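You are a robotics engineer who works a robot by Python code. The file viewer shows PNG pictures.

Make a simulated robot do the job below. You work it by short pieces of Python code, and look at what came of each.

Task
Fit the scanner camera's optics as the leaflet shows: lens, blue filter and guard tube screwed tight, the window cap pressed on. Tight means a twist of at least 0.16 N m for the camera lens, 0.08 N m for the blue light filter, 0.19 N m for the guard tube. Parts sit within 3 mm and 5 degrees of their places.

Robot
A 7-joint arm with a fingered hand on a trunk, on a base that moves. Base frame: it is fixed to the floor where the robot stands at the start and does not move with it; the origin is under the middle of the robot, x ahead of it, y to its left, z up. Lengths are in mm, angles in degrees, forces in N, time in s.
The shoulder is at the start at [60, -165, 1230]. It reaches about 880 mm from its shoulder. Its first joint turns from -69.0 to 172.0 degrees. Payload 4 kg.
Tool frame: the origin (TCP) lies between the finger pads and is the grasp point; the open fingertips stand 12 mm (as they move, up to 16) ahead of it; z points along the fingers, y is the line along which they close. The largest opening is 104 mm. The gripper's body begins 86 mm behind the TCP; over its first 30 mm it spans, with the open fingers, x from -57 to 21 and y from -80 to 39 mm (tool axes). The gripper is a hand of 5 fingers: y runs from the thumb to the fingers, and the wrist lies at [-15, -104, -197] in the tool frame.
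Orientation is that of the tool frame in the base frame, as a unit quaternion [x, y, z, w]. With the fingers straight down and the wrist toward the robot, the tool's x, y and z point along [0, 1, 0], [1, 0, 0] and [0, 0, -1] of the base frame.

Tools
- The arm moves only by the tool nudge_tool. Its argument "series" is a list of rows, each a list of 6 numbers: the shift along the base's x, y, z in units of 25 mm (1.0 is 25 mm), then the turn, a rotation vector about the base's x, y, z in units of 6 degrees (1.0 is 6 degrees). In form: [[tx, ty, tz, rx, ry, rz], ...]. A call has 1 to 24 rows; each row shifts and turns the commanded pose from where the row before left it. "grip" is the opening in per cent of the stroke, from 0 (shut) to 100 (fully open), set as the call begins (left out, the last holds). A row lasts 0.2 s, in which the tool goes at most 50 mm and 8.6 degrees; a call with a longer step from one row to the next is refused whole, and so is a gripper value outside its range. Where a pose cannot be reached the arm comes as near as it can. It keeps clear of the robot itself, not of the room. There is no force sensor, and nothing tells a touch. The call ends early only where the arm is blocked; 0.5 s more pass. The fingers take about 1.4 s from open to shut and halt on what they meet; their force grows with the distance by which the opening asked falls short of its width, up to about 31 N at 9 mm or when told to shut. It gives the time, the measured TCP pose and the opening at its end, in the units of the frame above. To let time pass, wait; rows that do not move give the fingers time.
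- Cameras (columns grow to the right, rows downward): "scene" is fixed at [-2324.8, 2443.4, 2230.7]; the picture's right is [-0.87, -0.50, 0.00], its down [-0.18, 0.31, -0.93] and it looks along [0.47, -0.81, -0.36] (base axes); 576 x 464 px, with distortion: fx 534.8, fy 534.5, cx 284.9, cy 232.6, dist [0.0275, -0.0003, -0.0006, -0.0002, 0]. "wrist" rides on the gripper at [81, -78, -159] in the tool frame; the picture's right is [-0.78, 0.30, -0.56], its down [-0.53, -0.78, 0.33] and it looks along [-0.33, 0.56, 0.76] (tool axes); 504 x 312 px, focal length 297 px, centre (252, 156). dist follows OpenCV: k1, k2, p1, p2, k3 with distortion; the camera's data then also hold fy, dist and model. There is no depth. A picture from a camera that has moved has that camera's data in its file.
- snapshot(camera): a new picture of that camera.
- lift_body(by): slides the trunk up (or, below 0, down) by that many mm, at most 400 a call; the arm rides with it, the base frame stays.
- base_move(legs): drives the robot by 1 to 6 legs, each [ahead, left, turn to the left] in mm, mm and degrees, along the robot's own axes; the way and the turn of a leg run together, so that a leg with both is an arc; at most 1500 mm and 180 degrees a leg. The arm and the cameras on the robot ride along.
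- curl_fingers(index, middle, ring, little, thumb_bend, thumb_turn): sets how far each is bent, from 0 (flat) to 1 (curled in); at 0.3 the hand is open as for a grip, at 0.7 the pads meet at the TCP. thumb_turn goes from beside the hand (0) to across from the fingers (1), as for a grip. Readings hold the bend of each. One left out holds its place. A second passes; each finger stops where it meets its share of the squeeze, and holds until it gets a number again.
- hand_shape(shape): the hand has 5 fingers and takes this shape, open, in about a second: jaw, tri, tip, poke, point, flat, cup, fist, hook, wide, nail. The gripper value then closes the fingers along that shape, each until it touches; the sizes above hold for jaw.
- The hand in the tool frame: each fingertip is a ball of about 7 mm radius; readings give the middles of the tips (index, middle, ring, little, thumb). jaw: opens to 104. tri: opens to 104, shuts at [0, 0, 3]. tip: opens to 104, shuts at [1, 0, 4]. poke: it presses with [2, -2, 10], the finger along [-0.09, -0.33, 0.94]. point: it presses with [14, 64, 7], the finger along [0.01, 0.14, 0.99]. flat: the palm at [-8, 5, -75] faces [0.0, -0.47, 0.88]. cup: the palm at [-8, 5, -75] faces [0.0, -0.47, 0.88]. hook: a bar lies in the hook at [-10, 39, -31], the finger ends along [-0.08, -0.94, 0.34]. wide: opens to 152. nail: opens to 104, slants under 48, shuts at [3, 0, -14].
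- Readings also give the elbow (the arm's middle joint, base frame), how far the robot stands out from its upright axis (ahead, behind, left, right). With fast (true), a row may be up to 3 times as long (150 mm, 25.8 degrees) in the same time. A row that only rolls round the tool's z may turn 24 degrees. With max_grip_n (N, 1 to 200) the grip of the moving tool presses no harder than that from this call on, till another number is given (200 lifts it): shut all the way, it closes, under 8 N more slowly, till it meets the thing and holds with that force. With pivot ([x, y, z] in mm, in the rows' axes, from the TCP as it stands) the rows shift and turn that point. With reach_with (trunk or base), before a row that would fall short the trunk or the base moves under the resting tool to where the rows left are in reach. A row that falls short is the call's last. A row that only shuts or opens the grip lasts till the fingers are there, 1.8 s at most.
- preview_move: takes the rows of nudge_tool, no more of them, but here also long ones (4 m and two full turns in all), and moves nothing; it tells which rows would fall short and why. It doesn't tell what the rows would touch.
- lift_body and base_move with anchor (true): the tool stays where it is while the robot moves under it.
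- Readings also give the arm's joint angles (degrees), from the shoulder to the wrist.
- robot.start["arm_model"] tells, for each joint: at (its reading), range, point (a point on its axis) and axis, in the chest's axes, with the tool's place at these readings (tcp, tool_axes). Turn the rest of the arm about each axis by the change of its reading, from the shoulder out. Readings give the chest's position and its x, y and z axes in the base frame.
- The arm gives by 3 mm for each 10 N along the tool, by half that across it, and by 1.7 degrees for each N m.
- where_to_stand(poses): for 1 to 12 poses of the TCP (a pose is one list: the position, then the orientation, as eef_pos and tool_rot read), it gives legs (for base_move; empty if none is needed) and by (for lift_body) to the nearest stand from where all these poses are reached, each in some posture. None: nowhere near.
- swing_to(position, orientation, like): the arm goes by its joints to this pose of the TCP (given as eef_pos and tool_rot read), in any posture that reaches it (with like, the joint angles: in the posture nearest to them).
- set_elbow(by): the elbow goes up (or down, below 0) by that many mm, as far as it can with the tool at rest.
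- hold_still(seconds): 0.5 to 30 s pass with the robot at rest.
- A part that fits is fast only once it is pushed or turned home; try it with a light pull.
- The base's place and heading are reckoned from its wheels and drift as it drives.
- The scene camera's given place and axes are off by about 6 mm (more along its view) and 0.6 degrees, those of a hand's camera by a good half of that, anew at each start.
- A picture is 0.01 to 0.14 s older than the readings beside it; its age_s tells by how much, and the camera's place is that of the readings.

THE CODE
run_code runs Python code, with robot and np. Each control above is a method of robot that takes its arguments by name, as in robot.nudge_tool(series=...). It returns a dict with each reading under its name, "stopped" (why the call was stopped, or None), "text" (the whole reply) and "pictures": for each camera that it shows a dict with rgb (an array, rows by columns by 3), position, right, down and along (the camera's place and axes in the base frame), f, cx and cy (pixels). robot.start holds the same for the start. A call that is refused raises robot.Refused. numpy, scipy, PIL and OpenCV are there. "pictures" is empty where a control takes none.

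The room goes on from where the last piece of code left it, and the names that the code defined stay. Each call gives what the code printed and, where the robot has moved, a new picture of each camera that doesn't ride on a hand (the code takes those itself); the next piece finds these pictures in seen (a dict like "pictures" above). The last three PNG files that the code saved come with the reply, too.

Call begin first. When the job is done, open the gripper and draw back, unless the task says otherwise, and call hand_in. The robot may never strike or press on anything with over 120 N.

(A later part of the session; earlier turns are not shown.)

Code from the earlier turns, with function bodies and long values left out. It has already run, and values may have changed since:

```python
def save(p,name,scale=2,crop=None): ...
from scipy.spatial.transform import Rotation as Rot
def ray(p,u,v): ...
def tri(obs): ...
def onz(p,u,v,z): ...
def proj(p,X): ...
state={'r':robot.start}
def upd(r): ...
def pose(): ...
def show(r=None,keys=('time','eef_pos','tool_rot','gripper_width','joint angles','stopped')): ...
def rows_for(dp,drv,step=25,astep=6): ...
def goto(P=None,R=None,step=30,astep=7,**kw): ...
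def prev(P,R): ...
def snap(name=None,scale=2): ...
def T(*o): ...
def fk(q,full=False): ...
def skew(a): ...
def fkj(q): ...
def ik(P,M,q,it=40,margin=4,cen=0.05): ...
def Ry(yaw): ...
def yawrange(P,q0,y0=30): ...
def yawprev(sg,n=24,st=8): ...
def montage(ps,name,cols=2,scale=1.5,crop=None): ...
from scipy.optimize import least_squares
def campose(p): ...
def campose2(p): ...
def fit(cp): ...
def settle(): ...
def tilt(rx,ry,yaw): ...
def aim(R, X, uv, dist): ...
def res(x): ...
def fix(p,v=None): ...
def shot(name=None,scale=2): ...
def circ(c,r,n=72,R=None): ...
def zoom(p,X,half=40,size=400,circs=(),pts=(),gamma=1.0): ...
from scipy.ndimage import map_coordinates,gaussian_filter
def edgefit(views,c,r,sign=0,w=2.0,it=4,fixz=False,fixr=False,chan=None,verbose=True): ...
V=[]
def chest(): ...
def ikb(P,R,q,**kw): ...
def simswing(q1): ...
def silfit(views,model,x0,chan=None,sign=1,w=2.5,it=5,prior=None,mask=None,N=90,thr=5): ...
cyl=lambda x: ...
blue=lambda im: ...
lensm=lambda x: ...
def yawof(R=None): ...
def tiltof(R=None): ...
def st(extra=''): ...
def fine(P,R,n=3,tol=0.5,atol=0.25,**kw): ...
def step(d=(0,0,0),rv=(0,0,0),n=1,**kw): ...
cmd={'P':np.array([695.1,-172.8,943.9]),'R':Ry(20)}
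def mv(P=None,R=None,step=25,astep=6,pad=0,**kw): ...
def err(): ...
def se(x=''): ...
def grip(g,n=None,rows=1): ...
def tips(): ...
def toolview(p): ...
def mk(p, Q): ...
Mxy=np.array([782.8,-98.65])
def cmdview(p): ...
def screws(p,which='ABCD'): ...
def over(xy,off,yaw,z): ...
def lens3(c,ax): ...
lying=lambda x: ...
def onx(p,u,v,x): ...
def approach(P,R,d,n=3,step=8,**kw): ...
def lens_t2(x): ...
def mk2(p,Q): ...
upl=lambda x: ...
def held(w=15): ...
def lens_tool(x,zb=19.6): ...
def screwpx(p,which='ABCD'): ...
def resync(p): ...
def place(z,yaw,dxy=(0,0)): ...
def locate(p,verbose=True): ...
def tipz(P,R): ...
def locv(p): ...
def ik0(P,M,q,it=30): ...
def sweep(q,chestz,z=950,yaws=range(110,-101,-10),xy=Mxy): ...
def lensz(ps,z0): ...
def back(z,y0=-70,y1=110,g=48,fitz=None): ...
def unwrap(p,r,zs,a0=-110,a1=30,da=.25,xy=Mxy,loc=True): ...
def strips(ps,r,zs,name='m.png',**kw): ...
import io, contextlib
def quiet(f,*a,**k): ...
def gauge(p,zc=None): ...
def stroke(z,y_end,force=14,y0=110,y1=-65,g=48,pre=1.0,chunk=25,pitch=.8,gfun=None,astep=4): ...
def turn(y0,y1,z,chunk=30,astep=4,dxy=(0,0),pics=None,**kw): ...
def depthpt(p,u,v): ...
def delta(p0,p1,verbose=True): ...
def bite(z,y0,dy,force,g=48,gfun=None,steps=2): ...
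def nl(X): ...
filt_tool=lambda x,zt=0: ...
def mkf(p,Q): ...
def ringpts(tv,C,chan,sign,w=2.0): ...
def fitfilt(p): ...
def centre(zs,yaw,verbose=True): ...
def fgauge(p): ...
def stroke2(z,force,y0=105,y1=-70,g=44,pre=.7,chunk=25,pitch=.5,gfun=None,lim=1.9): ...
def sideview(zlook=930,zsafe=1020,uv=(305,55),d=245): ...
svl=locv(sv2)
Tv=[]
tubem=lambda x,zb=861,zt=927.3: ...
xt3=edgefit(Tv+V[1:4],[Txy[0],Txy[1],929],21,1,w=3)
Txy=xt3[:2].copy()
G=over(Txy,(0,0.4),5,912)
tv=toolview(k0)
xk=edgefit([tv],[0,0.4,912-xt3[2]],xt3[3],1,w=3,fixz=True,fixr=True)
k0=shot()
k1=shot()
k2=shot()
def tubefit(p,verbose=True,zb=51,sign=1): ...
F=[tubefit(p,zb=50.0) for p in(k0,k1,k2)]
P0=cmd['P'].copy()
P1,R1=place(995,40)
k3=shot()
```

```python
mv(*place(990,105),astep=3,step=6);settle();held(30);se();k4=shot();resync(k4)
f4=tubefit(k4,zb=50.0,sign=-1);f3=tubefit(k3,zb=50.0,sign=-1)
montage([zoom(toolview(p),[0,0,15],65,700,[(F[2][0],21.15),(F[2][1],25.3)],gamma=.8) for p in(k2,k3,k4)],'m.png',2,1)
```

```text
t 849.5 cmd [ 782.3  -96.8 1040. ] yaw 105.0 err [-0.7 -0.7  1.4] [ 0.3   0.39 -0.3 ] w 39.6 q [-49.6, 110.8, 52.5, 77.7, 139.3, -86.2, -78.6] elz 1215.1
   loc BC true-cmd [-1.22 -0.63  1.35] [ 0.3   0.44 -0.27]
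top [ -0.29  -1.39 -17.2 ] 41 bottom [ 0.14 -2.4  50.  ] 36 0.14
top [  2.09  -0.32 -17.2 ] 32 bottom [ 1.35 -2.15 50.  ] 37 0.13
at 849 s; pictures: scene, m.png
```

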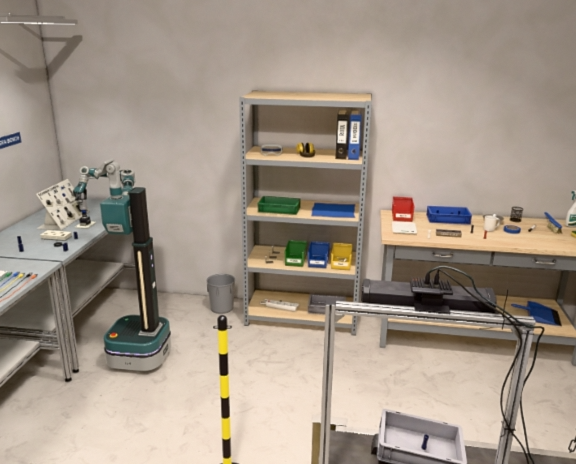

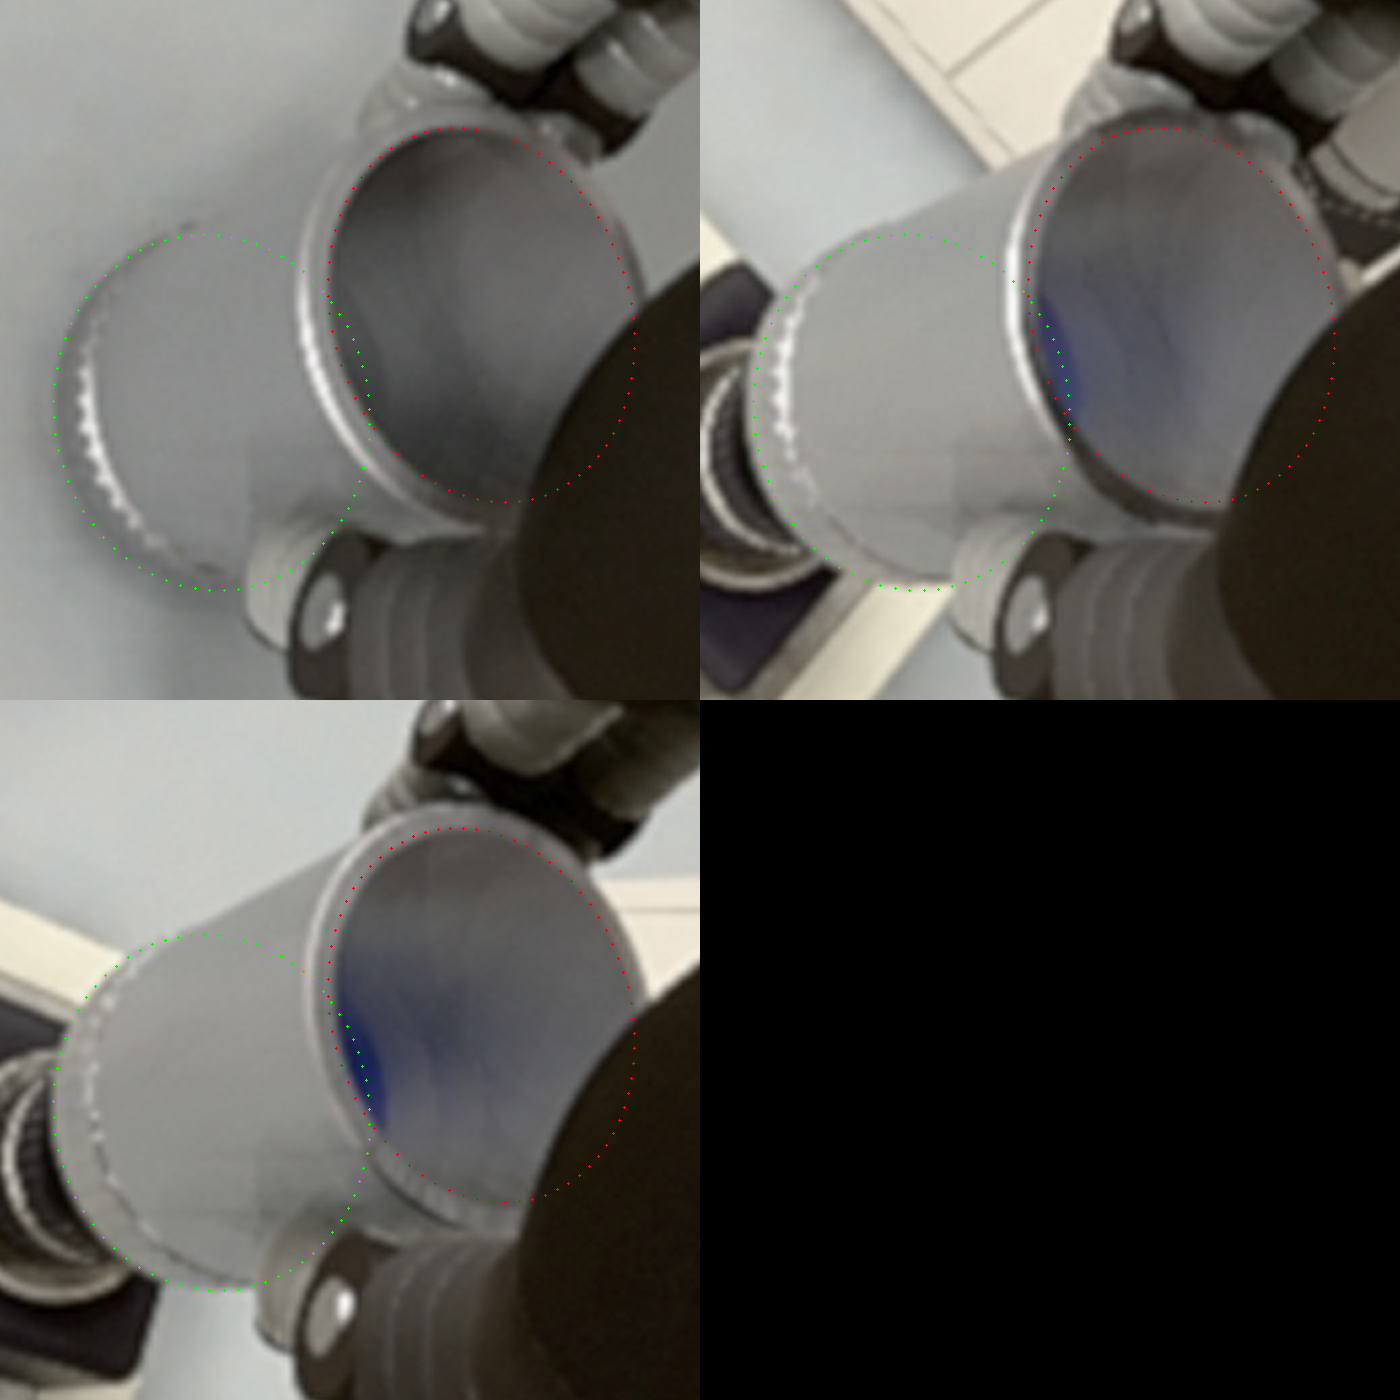

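```python
part={'o':np.array([0.1,-2.1,50.]),'R':Rot.from_rotvec([.5,.15,0],degrees=True)}
centre([986,983,980],105)
for z in (970,960,950,940):
    mv(*place(z,105),step=4);settle();p=shot();print(z,end=' ');locate(p)
centre([937,935,933,931],105)
k5=shot();tubefit(k5,zb=50.0,sign=-1)
E=[]
for z in (930,928.5,927,925.5,924):
    mv(*place(z,105),step=1.5);settle();E.append(shot());print(z,end=' ');locate(E[-1])
montage([zoom(toolview(p),[0,0,25],70,480,gamma=.8) for p in [k5]+E],'m.png',3,1)
```

```text
loc BCD true-cmd [-0.15 -0.21 -0.2 ] [-0.42 -0.11  0.33]
   loc BC true-cmd [-0.53 -0.05 -1.06] [-0.26 -0.23  0.39]
   loc BC true-cmd [-0.62  0.12  0.27] [-0.3  -0.19  0.38]
centre shift [-0.43 -0.05 -0.33]
970    loc BC true-cmd [ 0.23  0.39 -0.01] [ 0.16  0.23 -0.16]
960    loc BC true-cmd [ 0.92 -0.42  0.57] [ 0.16  0.23 -0.17]
950    loc BC true-cmd [ 0.46 -0.02  0.82] [ 0.17  0.18 -0.16]
940    loc BC true-cmd [-0.26  0.07  0.97] [ 0.16  0.16 -0.19]
   loc BC true-cmd [-1.01  0.25  0.99] [-0.03  0.13 -0.21]
   loc BC true-cmd [-0.81 -0.02  0.66] [ 0.02  0.13 -0.17]
   loc BC true-cmd [0.19 0.17 0.54] [ 0.08  0.09 -0.15]
   loc BC true-cmd [ 0.28 -0.07  1.03] [-0.04  0.09 -0.21]
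centre shift [-0.34  0.08  0.81]
top [ -0.37  -1.34 -17.2 ] 47 bottom [ 0.53 -2.27 50.  ] 42 0.1
930    loc BC true-cmd [ 0.31  0.07 -0.34] [ 0.11  0.05 -0.16]
928.5    loc BC true-cmd [ 0.72 -0.05  0.04] [ 0.09  0.1  -0.16]
927    loc BC true-cmd [ 0.87 -0.25 -0.35] [ 0.05  0.15 -0.16]
925.5    loc BC true-cmd [ 0.49 -0.01 -0.14] [ 0.1   0.1  -0.09]
924    loc BC true-cmd [ 0.34 -0.02  1.13] [ 0.1  -0.   -0.15]
at 870 s; pictures: scene, m.png
```

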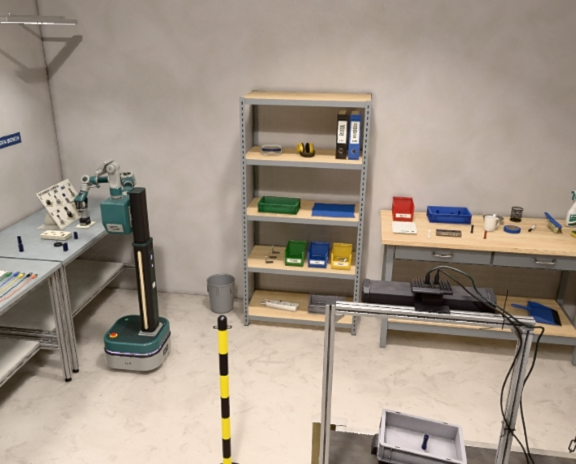

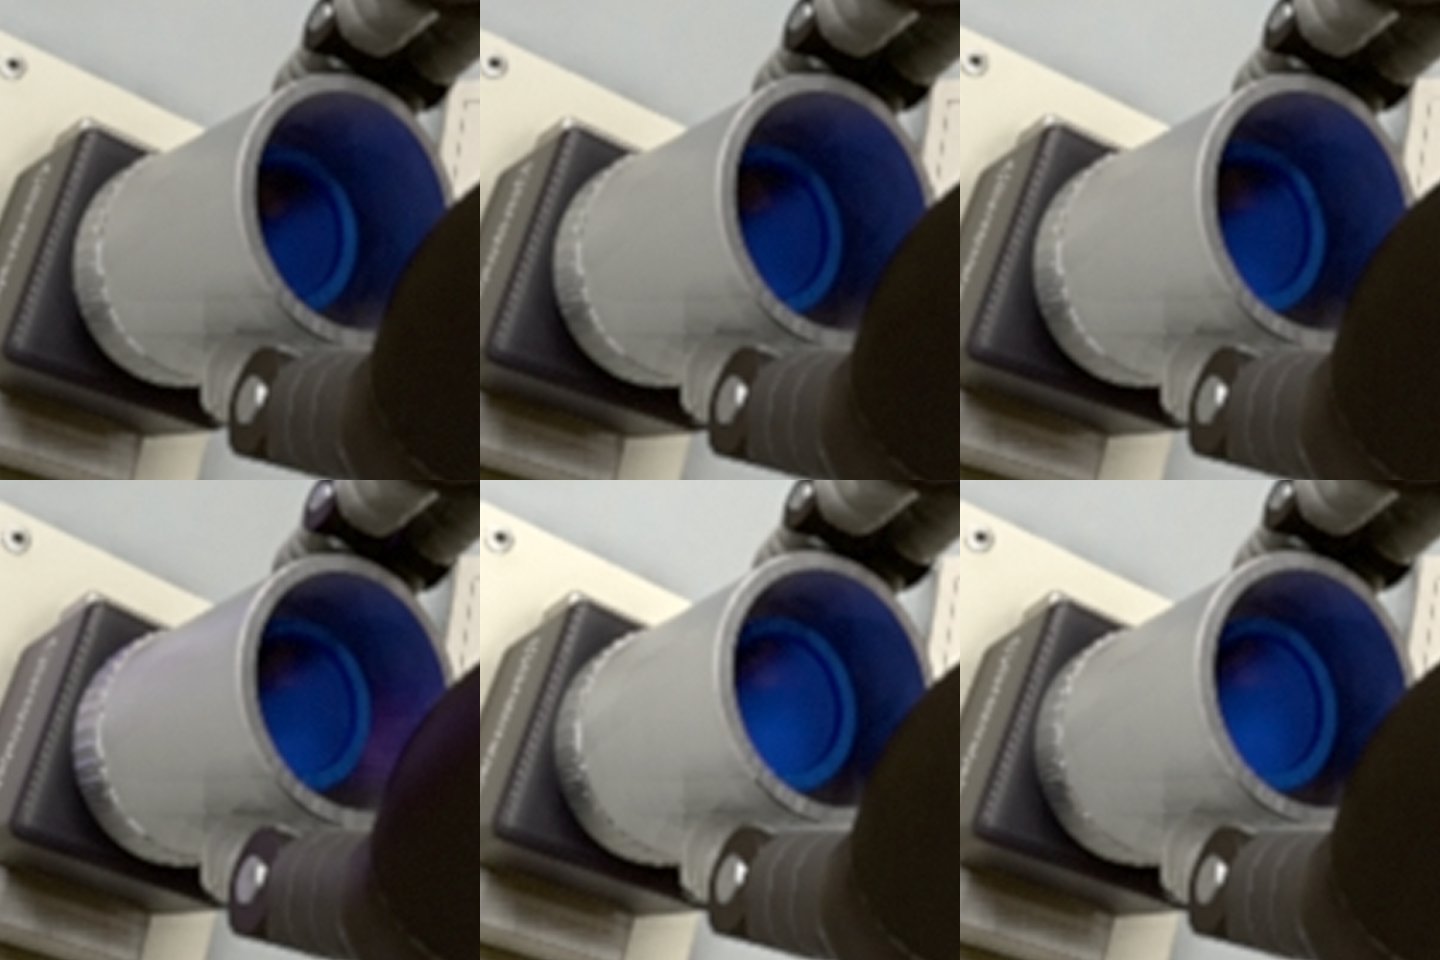

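```python
mv(*place(922.8,105),step=1);settle();p=shot();locate(p)
E=[p]
turn(105,-70,[923,922.6],chunk=25,pics=E)
montage([zoom(toolview(p),[0,0,25],70,360,gamma=.8) for p in E],'m.png',4,1)
mv(*place(924.5,-70),step=1);settle();p0=shot();locate(p0)
mv(*place(927,-70),step=1);settle();p1=shot();locate(p1)
mv(*place(924.5,-70),step=1);settle();p2=shot();locate(p2)
```

```text
loc BC true-cmd [0.36 0.06 2.04] [ 0.1  -0.   -0.16]
  yaw 80 tip [  0.6   0.3 924.2] yawerr 0.20 w 40.1 tipx [ 7.7 -9.3  0.3] tipy [ 26.   24.5 -31.3]
  yaw 55 tip [  0.9  -0.3 924.1] yawerr 0.09 w 40.0 tipx [ 7.7 -9.3  0.3] tipy [ 26.   24.5 -31.3]
  yaw 30 tip [  1.   -0.2 924. ] yawerr 0.22 w 39.8 tipx [ 7.7 -7.6 -0.7] tipy [ 26.   25.3 -30.5]
  yaw 5 tip [  1.   -0.7 923.7] yawerr 0.15 w 39.8 tipx [ 7.7 -7.6 -0.5] tipy [ 26.   25.3 -32.5]
  yaw -20 tip [  0.7  -0.2 923.7] yawerr 0.18 w 39.7 tipx [ 8.  -8.5 -1.2] tipy [ 25.1  24.9 -31.7]
  yaw -45 tip [  0.3  -0.8 923.9] yawerr 0.27 w 39.8 tipx [ 8.  -8.5 -0.2] tipy [ 25.1  24.9 -31.6]
  yaw -70 tip [ -0.3  -0.7 923.5] yawerr 0.33 w 39.8 tipx [ 7.5 -8.5 -0.2] tipy [ 25.8  24.9 -31.6]
  q [-47.3, 125.7, 39.1, 105.4, 81.4, -96.4, 131.5] t 885.7
   loc AD true-cmd [ 0.05 -0.49 -0.8 ] [-0.28  0.48  0.31]
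   loc AD true-cmd [-0.01 -0.52 -2.76] [-0.17  0.55  0.19]
   loc AD true-cmd [ 0.03 -0.59 -0.39] [-0.17  0.54  0.2 ]
at 890 s; pictures: scene, m.png
```

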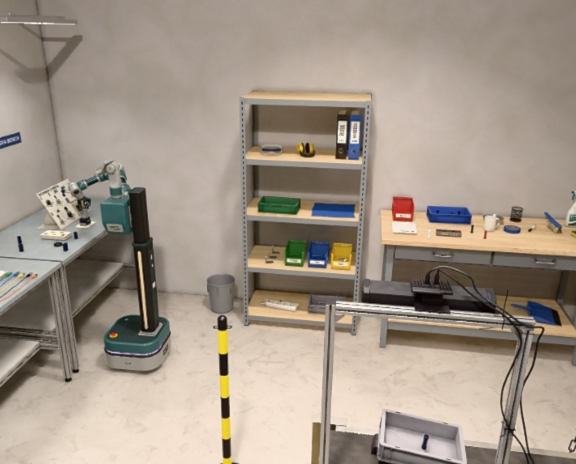

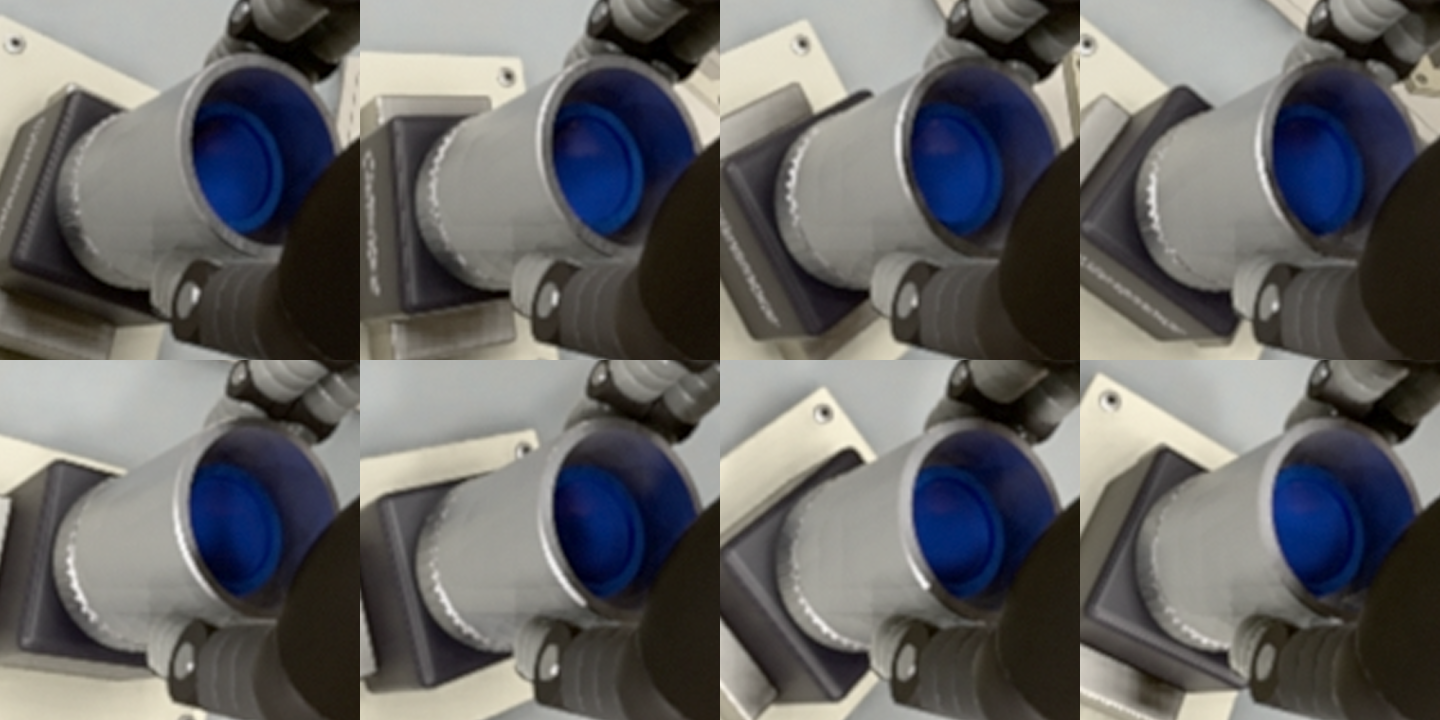

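```python
def tgauge(p):
    q=locv(p)
    zs=np.arange(915,930,.1);u=unwrap(q,25.3,zs,-60,-25,1,loc=False).mean(1);gz=np.gradient(gaussian_filter(u,4));w=np.clip(gz-gz.max()*.6,0,None);zb=(w*zs).sum()/w.sum()
    # tube rim against the filter's rim, both seen inside the tube
    an=np.arange(-75,-10,.25);u=unwrap(q,25.3,zb+np.arange(2,10,.4),-75,-10,.25,loc=False).mean(0)
    u=(u-gaussian_filter(u,20))*np.hanning(len(an));cc=(u*np.exp(2j*np.pi*an/TPER)).sum()/len(an)*4
    if p.get('dbg'):print([(pp,round(float(abs((u*np.exp(2j*np.pi*an/pp)).sum()))/len(an)*4,1)) for pp in (4,4.5,5,5.6,6,6.5,7,7.5,8,9,10)])
    return '%.1f/%+.1f/%.1f'%(zb,np.angle(cc)/2/np.pi*TPER,abs(cc))
TPER=6
for i in (0,2,4):E[i]['dbg']=1
print([tgauge(p) for p in E])
strips(E,25.3,np.arange(918,940,.3),a0=-100,a1=10)
```

```text
[(4, 1.4), (4.5, 1.1), (5, 0.8), (5.6, 1.1), (6, 1.4), (6.5, 1.5), (7, 1.3), (7.5, 1.7), (8, 2.3), (9, 2.8), (10, 1.8)]
[(4, 0.4), (4.5, 0.6), (5, 0.1), (5.6, 0.3), (6, 0.6), (6.5, 0.6), (7, 1.7), (7.5, 3.3), (8, 3.4), (9, 1.5), (10, 2.1)]
[(4, 1.3), (4.5, 1.3), (5, 0.6), (5.6, 0.7), (6, 0.4), (6.5, 1.0), (7, 1.3), (7.5, 3.6), (8, 4.9), (9, 3.3), (10, 1.0)]
['925.8/-2.4/1.4', '925.1/+1.0/0.4', '925.0/+1.8/0.6', '925.2/-2.7/1.3', '924.2/-0.1/0.4', '924.3/+0.3/0.8', '924.9/-1.8/0.4', '924.8/-1.8/0.8']
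at 890 s; pictures: m.png
```

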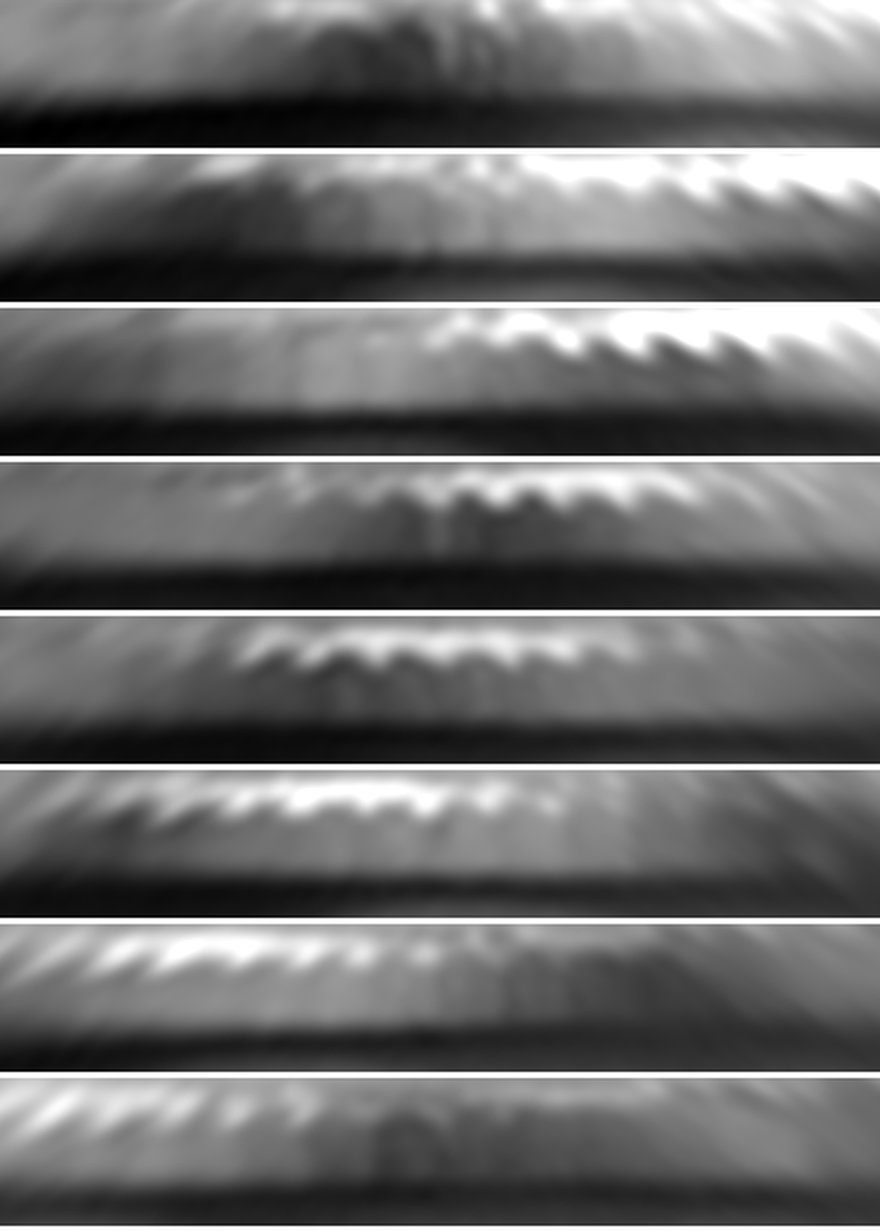

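```python
TPER=8.18
part={'o':np.array([0,-0.5,50.]),'R':Rot.identity()}
for k in range(3):
    E,y,hit=stroke2(923.8-.4*k,12,y1=-75,g=62,chunk=20,gfun=tgauge,pitch=.8,lim=2.2)
    if hit:break
montage([zoom(toolview(p),[0,0,25],70,290,gamma=.8) for p in E],'m.png',5,1)
```

```text
yaw 85 tip [ -1.3   0.6 923.3] yawerr -0.23 w 40.6 tipx [ 8.9 -9.2 -1.7] tipy [ 26.1  27.6 -30.2] 924.8/-1.8/1.8
  yaw 65 tip [ -0.9   1.  923.4] yawerr -0.05 w 40.6 tipx [ 8.9 -9.2 -1.7] tipy [ 26.1  27.6 -30.2] 924.5/-1.4/1.7
  yaw 45 tip [ -0.1   1.  922.9] yawerr -0.21 w 40.0 tipx [ 8.9 -8.3 -0.2] tipy [ 26.1  27.1 -30. ] 924.3/-1.8/5.4
  yaw 25 tip [  0.1   0.6 923.4] yawerr -0.25 w 40.3 tipx [ 8.9 -8.8  1.5] tipy [ 26.1  27.5 -30.8] 924.6/-1.8/6.0
  yaw 5 tip [ -0.4   1.4 923.4] yawerr 0.01 w 40.6 tipx [ 9.3 -9.3  1. ] tipy [ 27.8  28.4 -30.2] 924.2/-3.2/5.0
  yaw -15 tip [  0.2   1.3 923. ] yawerr -0.43 w 40.5 tipx [ 9.3 -9.3  1. ] tipy [ 27.8  28.4 -30.2] 923.9/+4.1/3.4
  yaw -35 tip [  0.1   0.4 922.3] yawerr -0.32 w 40.5 tipx [ 9.3 -9.3  0.5] tipy [ 27.8  28.4 -30.2] 923.7/+4.0/3.7
  yaw -55 tip [  0.7   0.7 922.3] yawerr -0.20 w 40.5 tipx [ 9.3 -9.3 -0.7] tipy [ 27.8  28.4 -30.1] 923.7/+3.5/3.6
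  yaw -75 tip [  0.7   0.2 922.1] yawerr -0.15 w 40.5 tipx [ 9.3 -9.3  1.3] tipy [ 27.8  28.4 -29.8] 924.0/+3.5/3.8
  q [-46.3, 128.5, 36.5, 103.9, 85.6, -95.9, 136.7] t 920.7
  yaw 85 tip [  0.2   1.3 922.1] yawerr 0.09 w 40.7 tipx [ 8.9 -9.  -1. ] tipy [ 26.   26.4 -30.9] 924.1/-2.9/1.3
  yaw 65 tip [  0.3   0.9 921.8] yawerr 0.13 w 40.6 tipx [ 8.9 -9.2  0.4] tipy [ 26.   25.9 -31.4] 924.2/-2.6/1.8
  yaw 45 tip [  0.5   0.3 921.9] yawerr 0.07 w 40.6 tipx [ 9.7 -9.2 -0.3] tipy [ 26.8  25.9 -30.1] 924.1/-3.0/6.1
  yaw 25 tip [  0.3   0.5 922.1] yawerr 0.01 w 40.8 tipx [ 8.3 -9.4 -0.9] tipy [ 26.   26.7 -29.9] 924.2/+3.5/8.2
  yaw 5 tip [  0.5   0.6 921.8] yawerr -0.00 w 41.0 tipx [ 7.8 -9.4 -0.9] tipy [ 27.2  26.7 -29.9] 923.6/+2.8/5.7
  yaw -15 tip [  0.5   0.7 921.5] yawerr 0.02 w 41.1 tipx [ 7.8 -9.4 -0.9] tipy [ 27.2  26.7 -29.9] 923.3/+1.4/2.6
  yaw -35 tip [  0.1   0.4 922. ] yawerr -0.00 w 41.1 tipx [ 7.8 -9.4  0. ] tipy [ 27.2  26.7 -30.3] 924.2/+1.3/3.9
  yaw -55 tip [ -0.2   0.4 922.3] yawerr 0.21 w 40.9 tipx [ 7.8 -9.4  0. ] tipy [ 27.2  26.7 -30.3] 924.0/+2.1/4.1
  yaw -75 tip [ -0.4  -0.1 922.3] yawerr 0.16 w 39.9 tipx [ 8.8 -8.   0. ] tipy [ 26.9  27.  -30.3] 924.5/+1.7/3.3
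  q [-44.9, 129.7, 33.8, 103.9, 86.8, -93.8, 136.4] t 951.1
  yaw 85 tip [ -0.5   0.4 921.9] yawerr 0.37 w 39.9 tipx [ 8.4 -9.3  0.2] tipy [ 25.7  26.8 -29.8] 923.9/+3.7/0.6
  yaw 65 tip [ -0.    0.5 922.1] yawerr 0.46 w 40.0 tipx [ 8.4 -9.3  0.2] tipy [ 25.7  26.8 -29.8] 924.1/+3.6/1.5
  yaw 45 tip [ -0.5   0.9 922.4] yawerr 0.20 w 40.4 tipx [ 8.4 -9.3  0.2] tipy [ 25.7  26.8 -29.8] 923.7/+2.3/5.3
  yaw 25 tip [ -0.3   1.3 922.3] yawerr 0.47 w 39.5 tipx [ 8.3 -9.3 -0.4] tipy [ 26.9  26.8 -30.2] 923.5/+2.3/7.8
  yaw 5 tip [  0.2   0.8 922.4] yawerr 0.26 w 39.5 tipx [ 8.3 -9.3 -0.4] tipy [ 26.9  26.8 -30.2] 923.7/+1.9/6.4
  yaw -15 tip [  0.4   1.3 921.8] yawerr 0.22 w 39.6 tipx [ 8.3 -7.4 -0.6] tipy [ 26.9  27.3 -29.6] 922.9/-0.8/4.5
  yaw -35 tip [  0.1   0.5 921.6] yawerr 0.25 w 39.6 tipx [ 8.3 -7.4  0.4] tipy [ 26.9  27.3 -30.1] 923.1/-0.4/4.1
  yaw -55 tip [ -0.    0.6 921.3] yawerr 0.15 w 39.6 tipx [ 9.  -8.1  0. ] tipy [ 27.4  28.3 -29.1] 923.5/+0.2/4.2
  yaw -75 tip [ -0.1   0.5 921.5] yawerr 0.46 w 39.7 tipx [ 9.  -8.1  1.3] tipy [ 27.4  28.3 -28.4] 926.4/+1.4/3.9
  q [-43.6, 131.3, 31.3, 103.9, 88.1, -91.8, 136.4] t 981.3
at 981 s; pictures: scene, m.png
```

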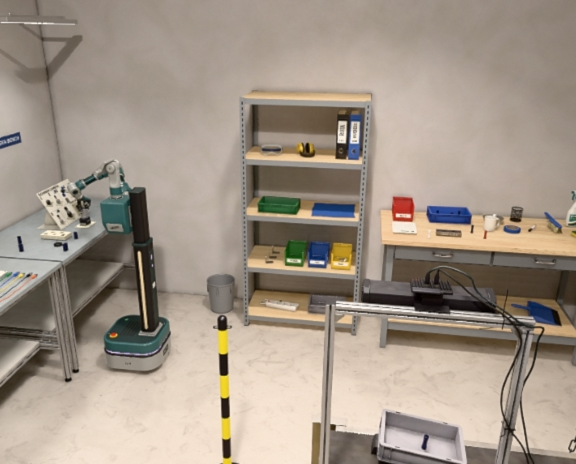

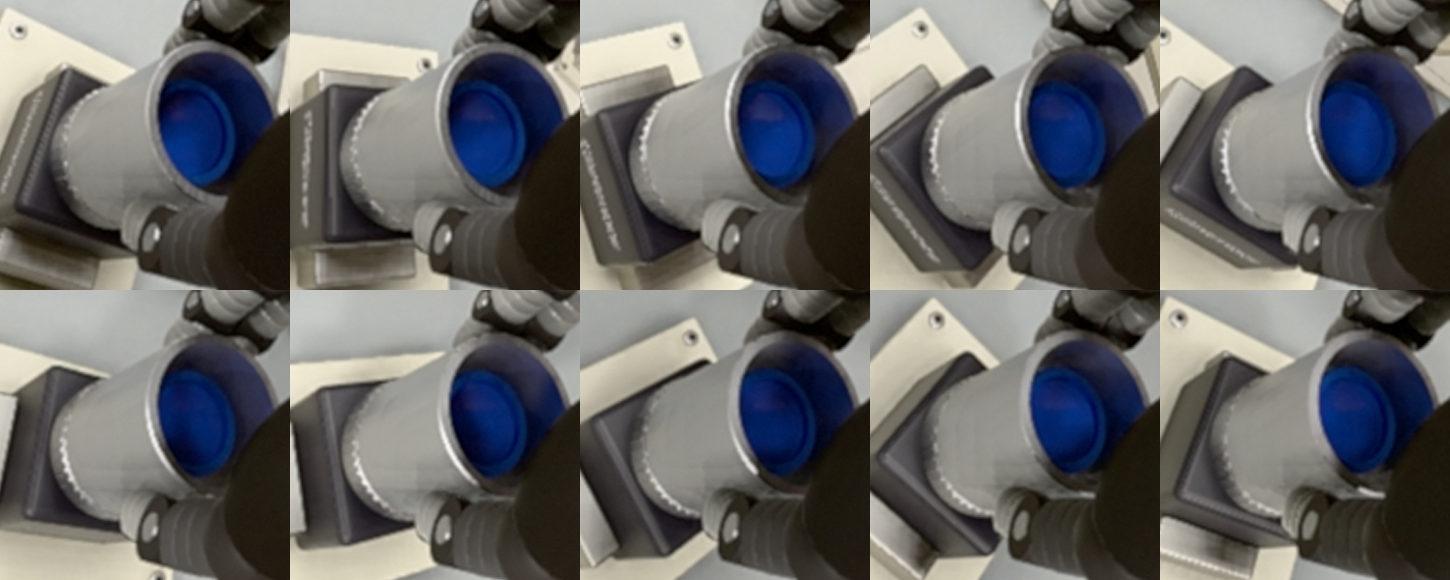

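```python
def stroke3(z,force,y0=105,y1=-75,g=62,pre=.7,chunk=20,pitch=.8,gfun=None,lim=2.2):
    grip(g);settle()
    mv(*place(z,y0),astep=7.5);settle();p=shot();quiet(resync,p)
    quiet(centre,[z+.8,z],y0);mv(*place(z,y0));settle()
    grip(0,force);settle()
    mv(*place(z-pre,y0),step=1);settle();E=[shot()];y=y0;P,R=locate(E[0],False);tp=tipz(P,R);hit=False
    ye=[(R*cmd['R'].inv()).as_rotvec(degrees=True)[2]];G=[];Z=[]
    while y>y1+1:
        za=z-pre-pitch*(y0-y)/360
        with contextlib.redirect_stdout(io.StringIO()) as f: turn(y,y-chunk,[za,za-pitch*chunk/360],chunk=chunk,pics=E)
        y-=chunk;P,R=locate(E[-1],False);t2=tipz(P,R);G.append(gfun(E[-1]));Z.append(t2[2]);ye.append((R*cmd['R'].inv()).as_rotvec(degrees=True)[2])
        if np.linalg.norm((t2-tp)[:2])>lim or abs(tips()[2,0])>2.6 or ye[-1]-np.mean(ye[:-1])>.5: hit=True;print(f.getvalue().split('\n')[0],'resistance');break
        tp=t2
    print(G,'\n   yawerr',np.round(ye,2),'z %.1f'%np.mean(Z),'q',state['r']['joint angles'],'t',state['r']['time'])
    return E,y,hit
for k in range(4):
    E,y,hit=stroke3(922.6-.4*k,12,gfun=tgauge)
    if hit:break
```

```text
['923.2/+1.5/1.2', '923.2/+1.4/1.8', '923.2/+0.4/5.7', '923.2/+0.2/8.4', '922.8/+0.0/5.8', '922.8/-1.2/4.1', '923.0/-1.2/6.1', '923.5/-1.6/6.5', '928.1/+0.7/3.5'] 
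   yawerr [0.18 0.24 0.01 0.28 0.12 0.34 0.31 0.07 0.16 0.31] z 921.2 q [-41.8, 133.1, 28.4, 103.7, 89.9, -89.7, 136.3] t 1011.8
['922.8/+1.1/2.1', '922.9/+0.8/2.4', '922.5/-0.2/7.8', '923.3/+0.9/12.2', '922.5/-2.2/6.3', '922.2/-1.2/6.5', '922.3/-1.5/5.7', '927.8/-0.5/7.3', '927.6/-1.0/7.4'] 
   yawerr [-0.31 -0.2   0.11 -0.33 -0.22 -0.34 -0.3  -0.19 -0.43 -0.38] z 920.5 q [-41.7, 134.2, 27.2, 103.4, 91.0, -88.9, 136.8] t 1042.6
['922.3/+1.5/1.8', '922.5/+1.3/3.0', '924.3/-0.5/11.2', '925.7/+0.2/16.7', '923.0/+0.6/10.7', '922.0/-0.9/5.6', '922.6/-1.8/7.0', '928.9/-0.1/3.4', '928.4/-1.2/4.8'] 
   yawerr [ 0.3   0.34  0.52 -0.08  0.27  0.11  0.05  0.05 -0.02  0.04] z 920.8 q [-40.1, 136.0, 24.8, 103.3, 92.6, -87.2, 135.9] t 1073.5
['922.8/-0.3/2.6', '923.6/-0.6/5.5', '926.6/-0.9/10.7', '929.2/-0.6/9.4', '929.0/-1.2/6.6', '925.9/-2.1/9.6', '926.6/-2.8/9.3', '929.0/-1.2/3.4', '929.0/-4.0/5.0'] 
   yawerr [ 0.03  0.11  0.28 -0.07 -0.08 -0.09 -0.05 -0.11  0.01  0.32] z 920.2 q [-41.0, 134.5, 26.3, 103.9, 90.9, -88.0, 136.4] t 1103.8
at 1104 s; pictures: scene
```

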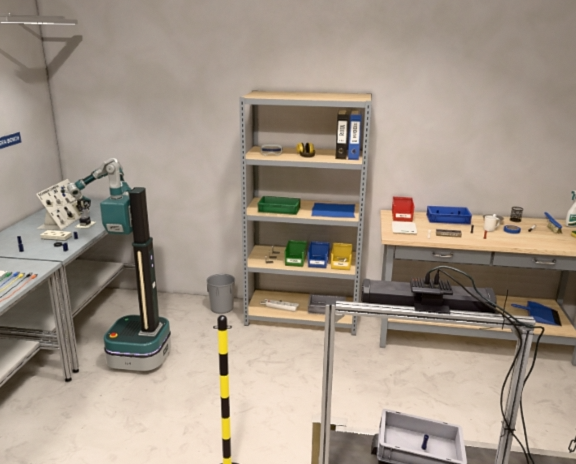

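```python
def tgauge(p):
    q=locv(p)
    zs=np.arange(916,924.5,.1);u=unwrap(q,25.3,zs,-60,-25,1,loc=False).mean(1);gz=np.gradient(gaussian_filter(u,4));w=np.clip(gz-gz.max()*.6,0,None);zb=(w*zs).sum()/max(w.sum(),1e-9)
    an=np.arange(-75,-10,.25);u=unwrap(q,25.3,921.5+np.arange(2,10,.4),-75,-10,.25,loc=False).mean(0)
    u=(u-gaussian_filter(u,20))*np.hanning(len(an));cc=(u*np.exp(2j*np.pi*an/TPER)).sum()/len(an)*4
    return '%.1f/%+.1f/%.1f'%(zb,np.angle(cc)/2/np.pi*TPER,abs(cc))
print([tgauge(p) for p in E])
for k in range(2):
    E,y,hit=stroke3(921.2-.3*k,12,gfun=tgauge)
    if hit:break
montage([zoom(toolview(p),[0,0,25],70,290,gamma=.8) for p in E],'m.png',5,1)
```

```text
['923.5/+0.2/2.7', '922.7/+0.6/1.7', '922.9/+0.0/2.2', '921.9/-0.7/8.0', '922.0/-0.9/5.6', '921.5/-1.6/11.6', '921.7/-2.3/8.4', '922.0/-3.1/5.0', '923.6/-2.4/5.8', '924.0/+2.7/5.7']
  yaw 85 tip [ -1.1  -0.1 920.5] yawerr 0.65 w 39.3 tipx [ 9.6 -8.9 -3.6] tipy [ 26.8  27.1 -29.3] resistance
['922.4/-3.7/2.5'] 
   yawerr [0.21 0.65] z 920.5 q [-37.0, 107.1, 28.8, 88.5, 138.3, -63.6, -67.8] t 1119.5
at 1119 s; pictures: scene, m.png
```

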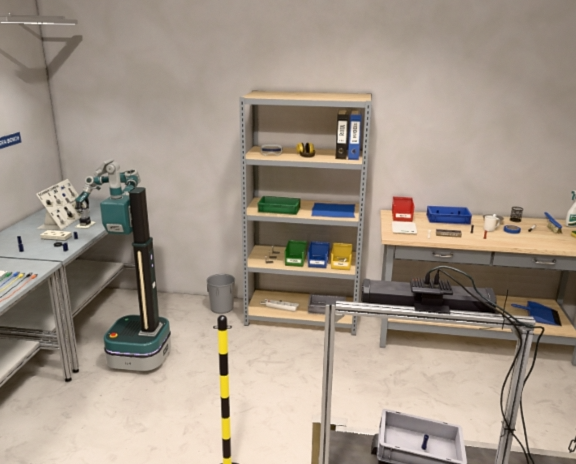

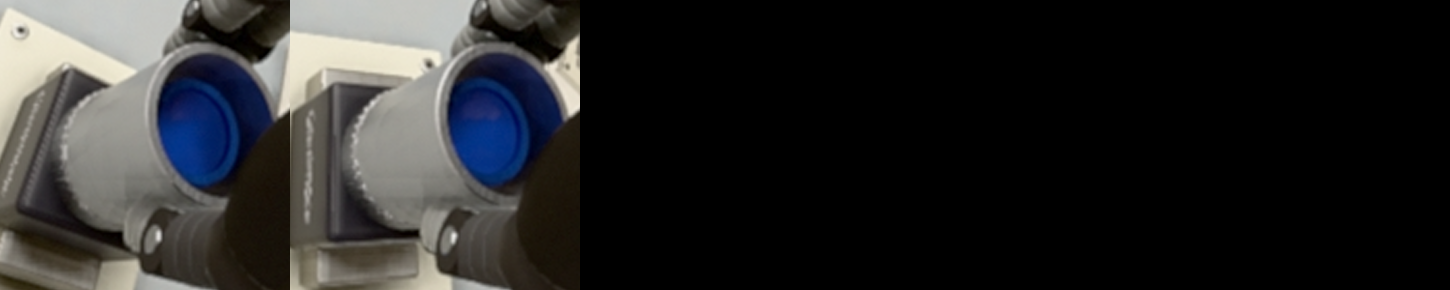

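```python
pa=shot();grip(62);settle();pb=shot();d=delta(pa,pb);print('twist %.2f'%(-d[5]/1.7))
B4=bite(921,45,9,18,g=62,gfun=tgauge,steps=3)
```

```text
delta [ 0.09 -0.8   0.62 -0.1   0.02 -0.6 ] sd [1.42 1.72 2.56 0.53 0.46 0.52] n 37
twist 0.35
   loc AB true-cmd [ 0.69 -0.28  0.31] [ 0.39 -0.09  0.19]
 gripped
   delta [ 0.2   1.08  0.38 -0.18  0.01 -0.33] sd [0.87 1.46 3.1  0.41 0.72 0.44] n 79
  yaw 42 tip [ -0.1   0.5 920.1] yawerr 0.03 w 38.0 tipx [ 9.  -8.9 -0.6] tipy [ 27.3  25.8 -30.1]
  yaw 39 tip [ -0.2   0.3 920.5] yawerr 0.37 w 37.6 tipx [ 8.9 -9.3 -1.9] tipy [ 25.9  25.9 -30.2]
  yaw 36 tip [  0.2  -0.1 920.2] yawerr 0.19 w 37.7 tipx [ 8.9 -9.  -0.8] tipy [ 25.9  26.1 -29.7]
  q [-7.8, 99.1, 7.3, 109.6, 92.9, -50.1, 8.1] t 1129.8
 spring-back
   delta [-0.27  0.15  0.28 -0.01  0.04 -0.55] sd [0.1  0.16 0.37 0.07 0.09 0.05] n 84
 twist ~ 0.32 Nm ['921.7/-3.3/7.8', '921.6/-3.2/8.9', '921.5/+2.5/9.4', '921.6/-0.7/7.7', '921.5/+1.4/9.2', '921.7/+0.7/11.7']
at 1132 s; pictures: scene
```

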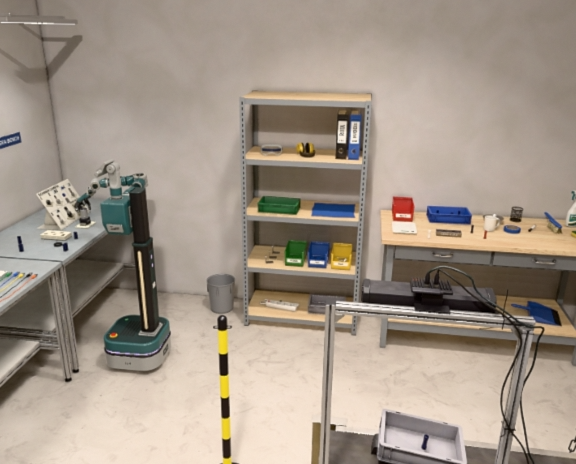

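```python
sv3=sideview(950,zsafe=1030);svl3=locv(sv3)
montage([zoom(svl3,[783,-99,955],65,700,c_,gamma=.8) for c_ in((),[(np.r_[Mxy,920.5],25.3),(np.r_[Mxy,929],25.3),(np.r_[Mxy,988],24),(np.r_[Mxy,988],21.15)])],'m.png',2,1)
print(state['r']['elbow'])
```

```text
t 1135.6 cmd [ 719.7 -207.9 1030. ] yaw 44.0 err [-3.4 -1.6 -0.5] [-0.12  0.3  -0.26] w 30.7 q [-2.4, 64.8, 44.7, 108.4, 85.3, -100.2, -15.5] elz 1006.0
every row is in reach [ 720. -208.  938.] [[-69, -63, 929], [-69, -32, 954], [-79, 5, 980], [-64, -74, 942], [-65, -44, 968], [-129, -94, 936], [-146, -82, 951], [-76, -56, 985], [-78, -62, 1005], [-237, 51, 984], [-247, 8, 1081]]
 t 1138.7 cmd [ 719.7 -207.9  938.1] yaw 44.0 err [-0.5 -0.8 -0.8] [-0.37 -0.29 -0.4 ] w 30.4 q [-23.4, 41.6, 39.3, 138.6, 30.1, -74.7, -31.9] elz 906.2
[316.6, -314.8, 906.2]
at 1139 s; pictures: scene, m.png
```

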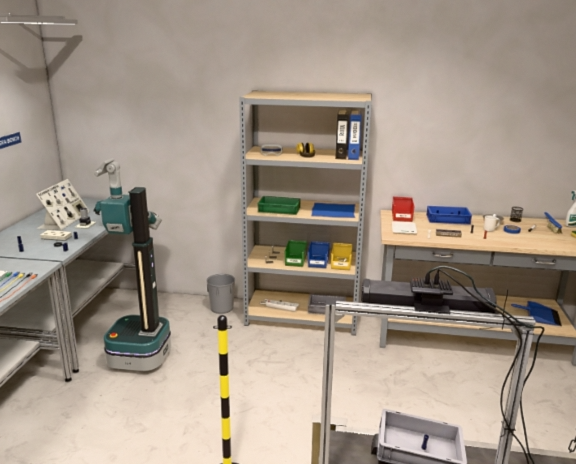

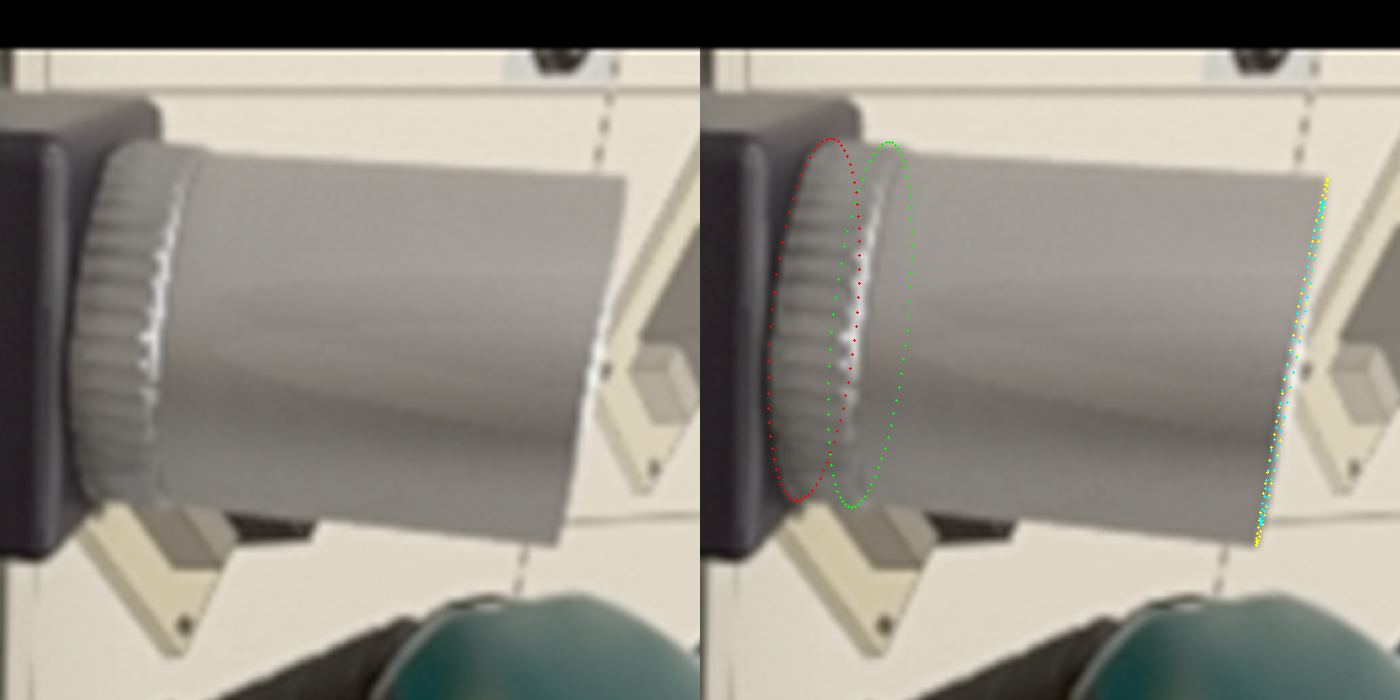

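```python
mv([725,-230,1000],Ry(30),step=12,astep=5,grip=80);mv([735,-200,1050],Ry(30));se()
r=upd(robot.set_elbow(by=120));cmd['P'],cmd['R']=pose();se()
r=upd(robot.base_move(legs=[[0,400,0]]));cmd['P'],cmd['R']=pose();print(r['text'])
p=shot('w.png',2)
```

```text
t 1142.0 cmd [ 735. -200. 1050.] yaw 30.0 err [-2.1 -0.3 -0.8] [-0.4   0.23 -0.41] w 84.3 q [2.4, 68.0, 40.0, 110.7, 78.5, -99.3, 0.2] elz 1018.0
 t 1144.3 cmd [ 733.  -200.7 1049.4] yaw 29.7 err [0. 0. 0.] [0. 0. 0.] w 84.3 q [-65.9, 78.5, 90.7, 110.5, 92.5, -77.7, 1.8] elz 1116.9
time: 1147.2
eef_pos: [582.3, 171.4, 1049.7]
tool_rot: [0.505, 0.863, -0.003, 0.001]
gripper_width: 84.3
shape: tri
bend: [0.38, 0.38, 0.95, 0.96, 0.37, 0.99]
fingertips: [[8.9, 48.2, 4.2], [-9.1, 48.1, 4.0], [-25.6, -7.5, -54.7], [-36.1, -7.5, -62.0], [0.0, -49.2, 2.6]]
joint angles: [-65.8, 78.5, 90.5, 110.7, 92.4, -77.7, 1.9]
elbow: [236.7, -24.2, 1117.0]
trunk travel left (down, up): [-630.0, 280.0]
robot x, y, heading: [41.5, 437.3, 21.8]
stands out: [483.0, 240.0, 240.0, 562.0]
chest position: [39.5, 434.0, 1135.7]
chest axes: [[0.929, 0.37, -0.0008], [-0.37, 0.929, 0.0039], [0.0022, -0.0033, 1.0]]
at 1147 s; pictures: scene, w.png
```

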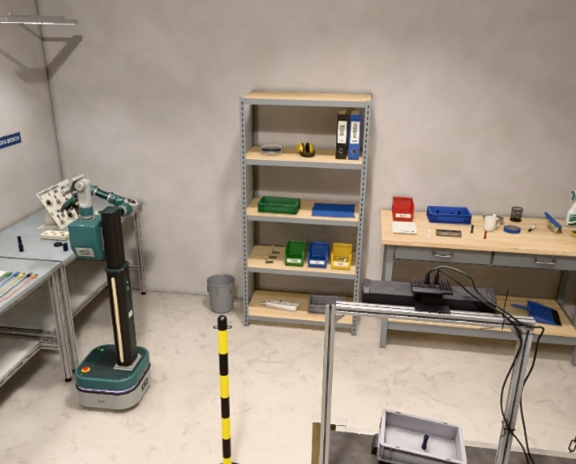

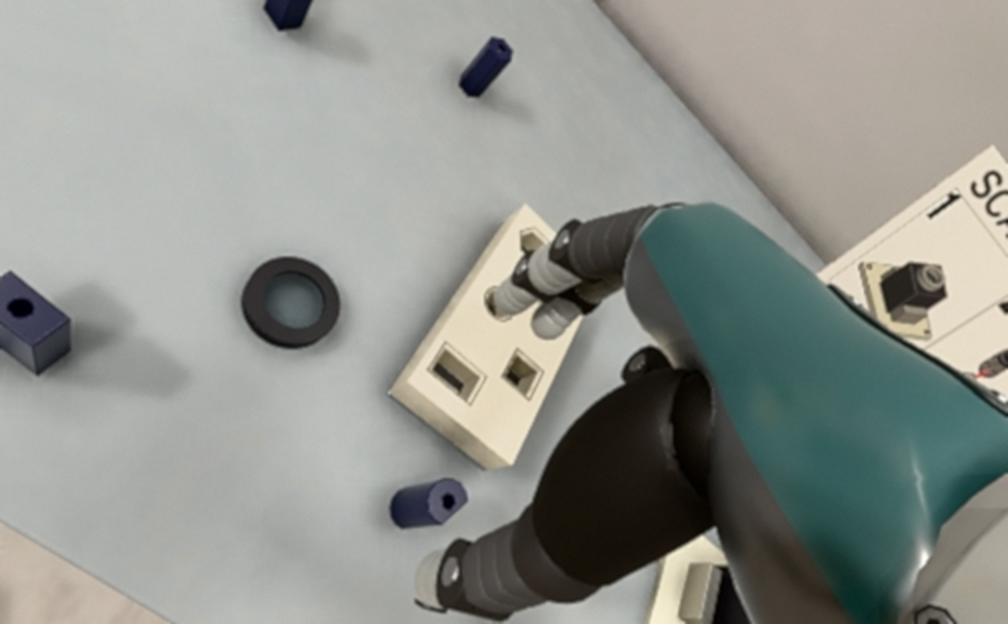

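```python
Cc0=onz(p,291/2,301/2,870);print(Cc0,onz(p,20/2,308/2,905),onz(p,448/2,500/2,905),onz(p,388/2,392/2,861))
Cv=[p]
for R,P in [(Ry(80),[Cc0[0],Cc0[1],975]),(Ry(20),[Cc0[0],Cc0[1],965]),(Ry(-40),[Cc0[0],Cc0[1],975]),(tilt(0,-30,10),None)]:
    if P is None:P=aim(R,Cc0,(170,170),290);print(np.round(P),np.round(P+R.apply([0,-50,5])))
    t=prev(P,R).split('\n')[0]
    if not t.startswith('every'):print(t);continue
    mv(P,R);settle();se();Cv.append(shot())
xc_=silfit(Cv,cyl,[Cc0[0],Cc0[1],863,873,27],w=4)
montage([zoom(q,Cc0,50,480,c_,gamma=.55) for q in Cv[1:] for c_ in([()])]+[zoom(q,Cc0,50,480,[cyl(xc_)],gamma=.55) for q in Cv[-2:]],'m.png',3,1)
```

```text
[624.17 269.69 870.  ] [505.48 309.53 905.  ] [623.32 124.31 905.  ] [650.15 191.62 861.  ]
 t 1150.0 cmd [624.2 269.7 975. ] yaw 80.0 err [ 0.2  0.7 -0.5] [-0.1   0.12  0.13] w 84.3 q [-64.1, 97.8, 65.3, 92.9, 122.4, -67.3, -54.2] elz 1167.7
 t 1153.1 cmd [624.2 269.7 965. ] yaw 20.0 err [0.4 0.7 1. ] [ 0.41 -0.01  0.04] w 84.3 q [-58.5, 90.3, 61.1, 116.0, 72.1, -59.9, 32.8] elz 1151.9
 t 1156.0 cmd [624.2 269.7 975. ] yaw -40.0 err [ 0.5 -0.4 -0.3] [-0.1  -0.05  0.05] w 84.3 q [-50.8, 109.9, 47.6, 117.4, 62.7, -90.0, 106.7] elz 1224.9
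[548. 206. 932.] [507. 201. 903.]
 t 1159.5 cmd [547.8 206.1 931.9] yaw 10.0 err [0.2 1.2 0.4] [-0.04 -0.17 -0.11] w 84.3 q [-51.8, 44.3, 51.1, 136.2, 42.3, -38.2, 29.9] elz 989.0
[625.23 269.17 861.17 872.89  27.61] n 450 med 0.4
at 1160 s; pictures: scene, m.png
```

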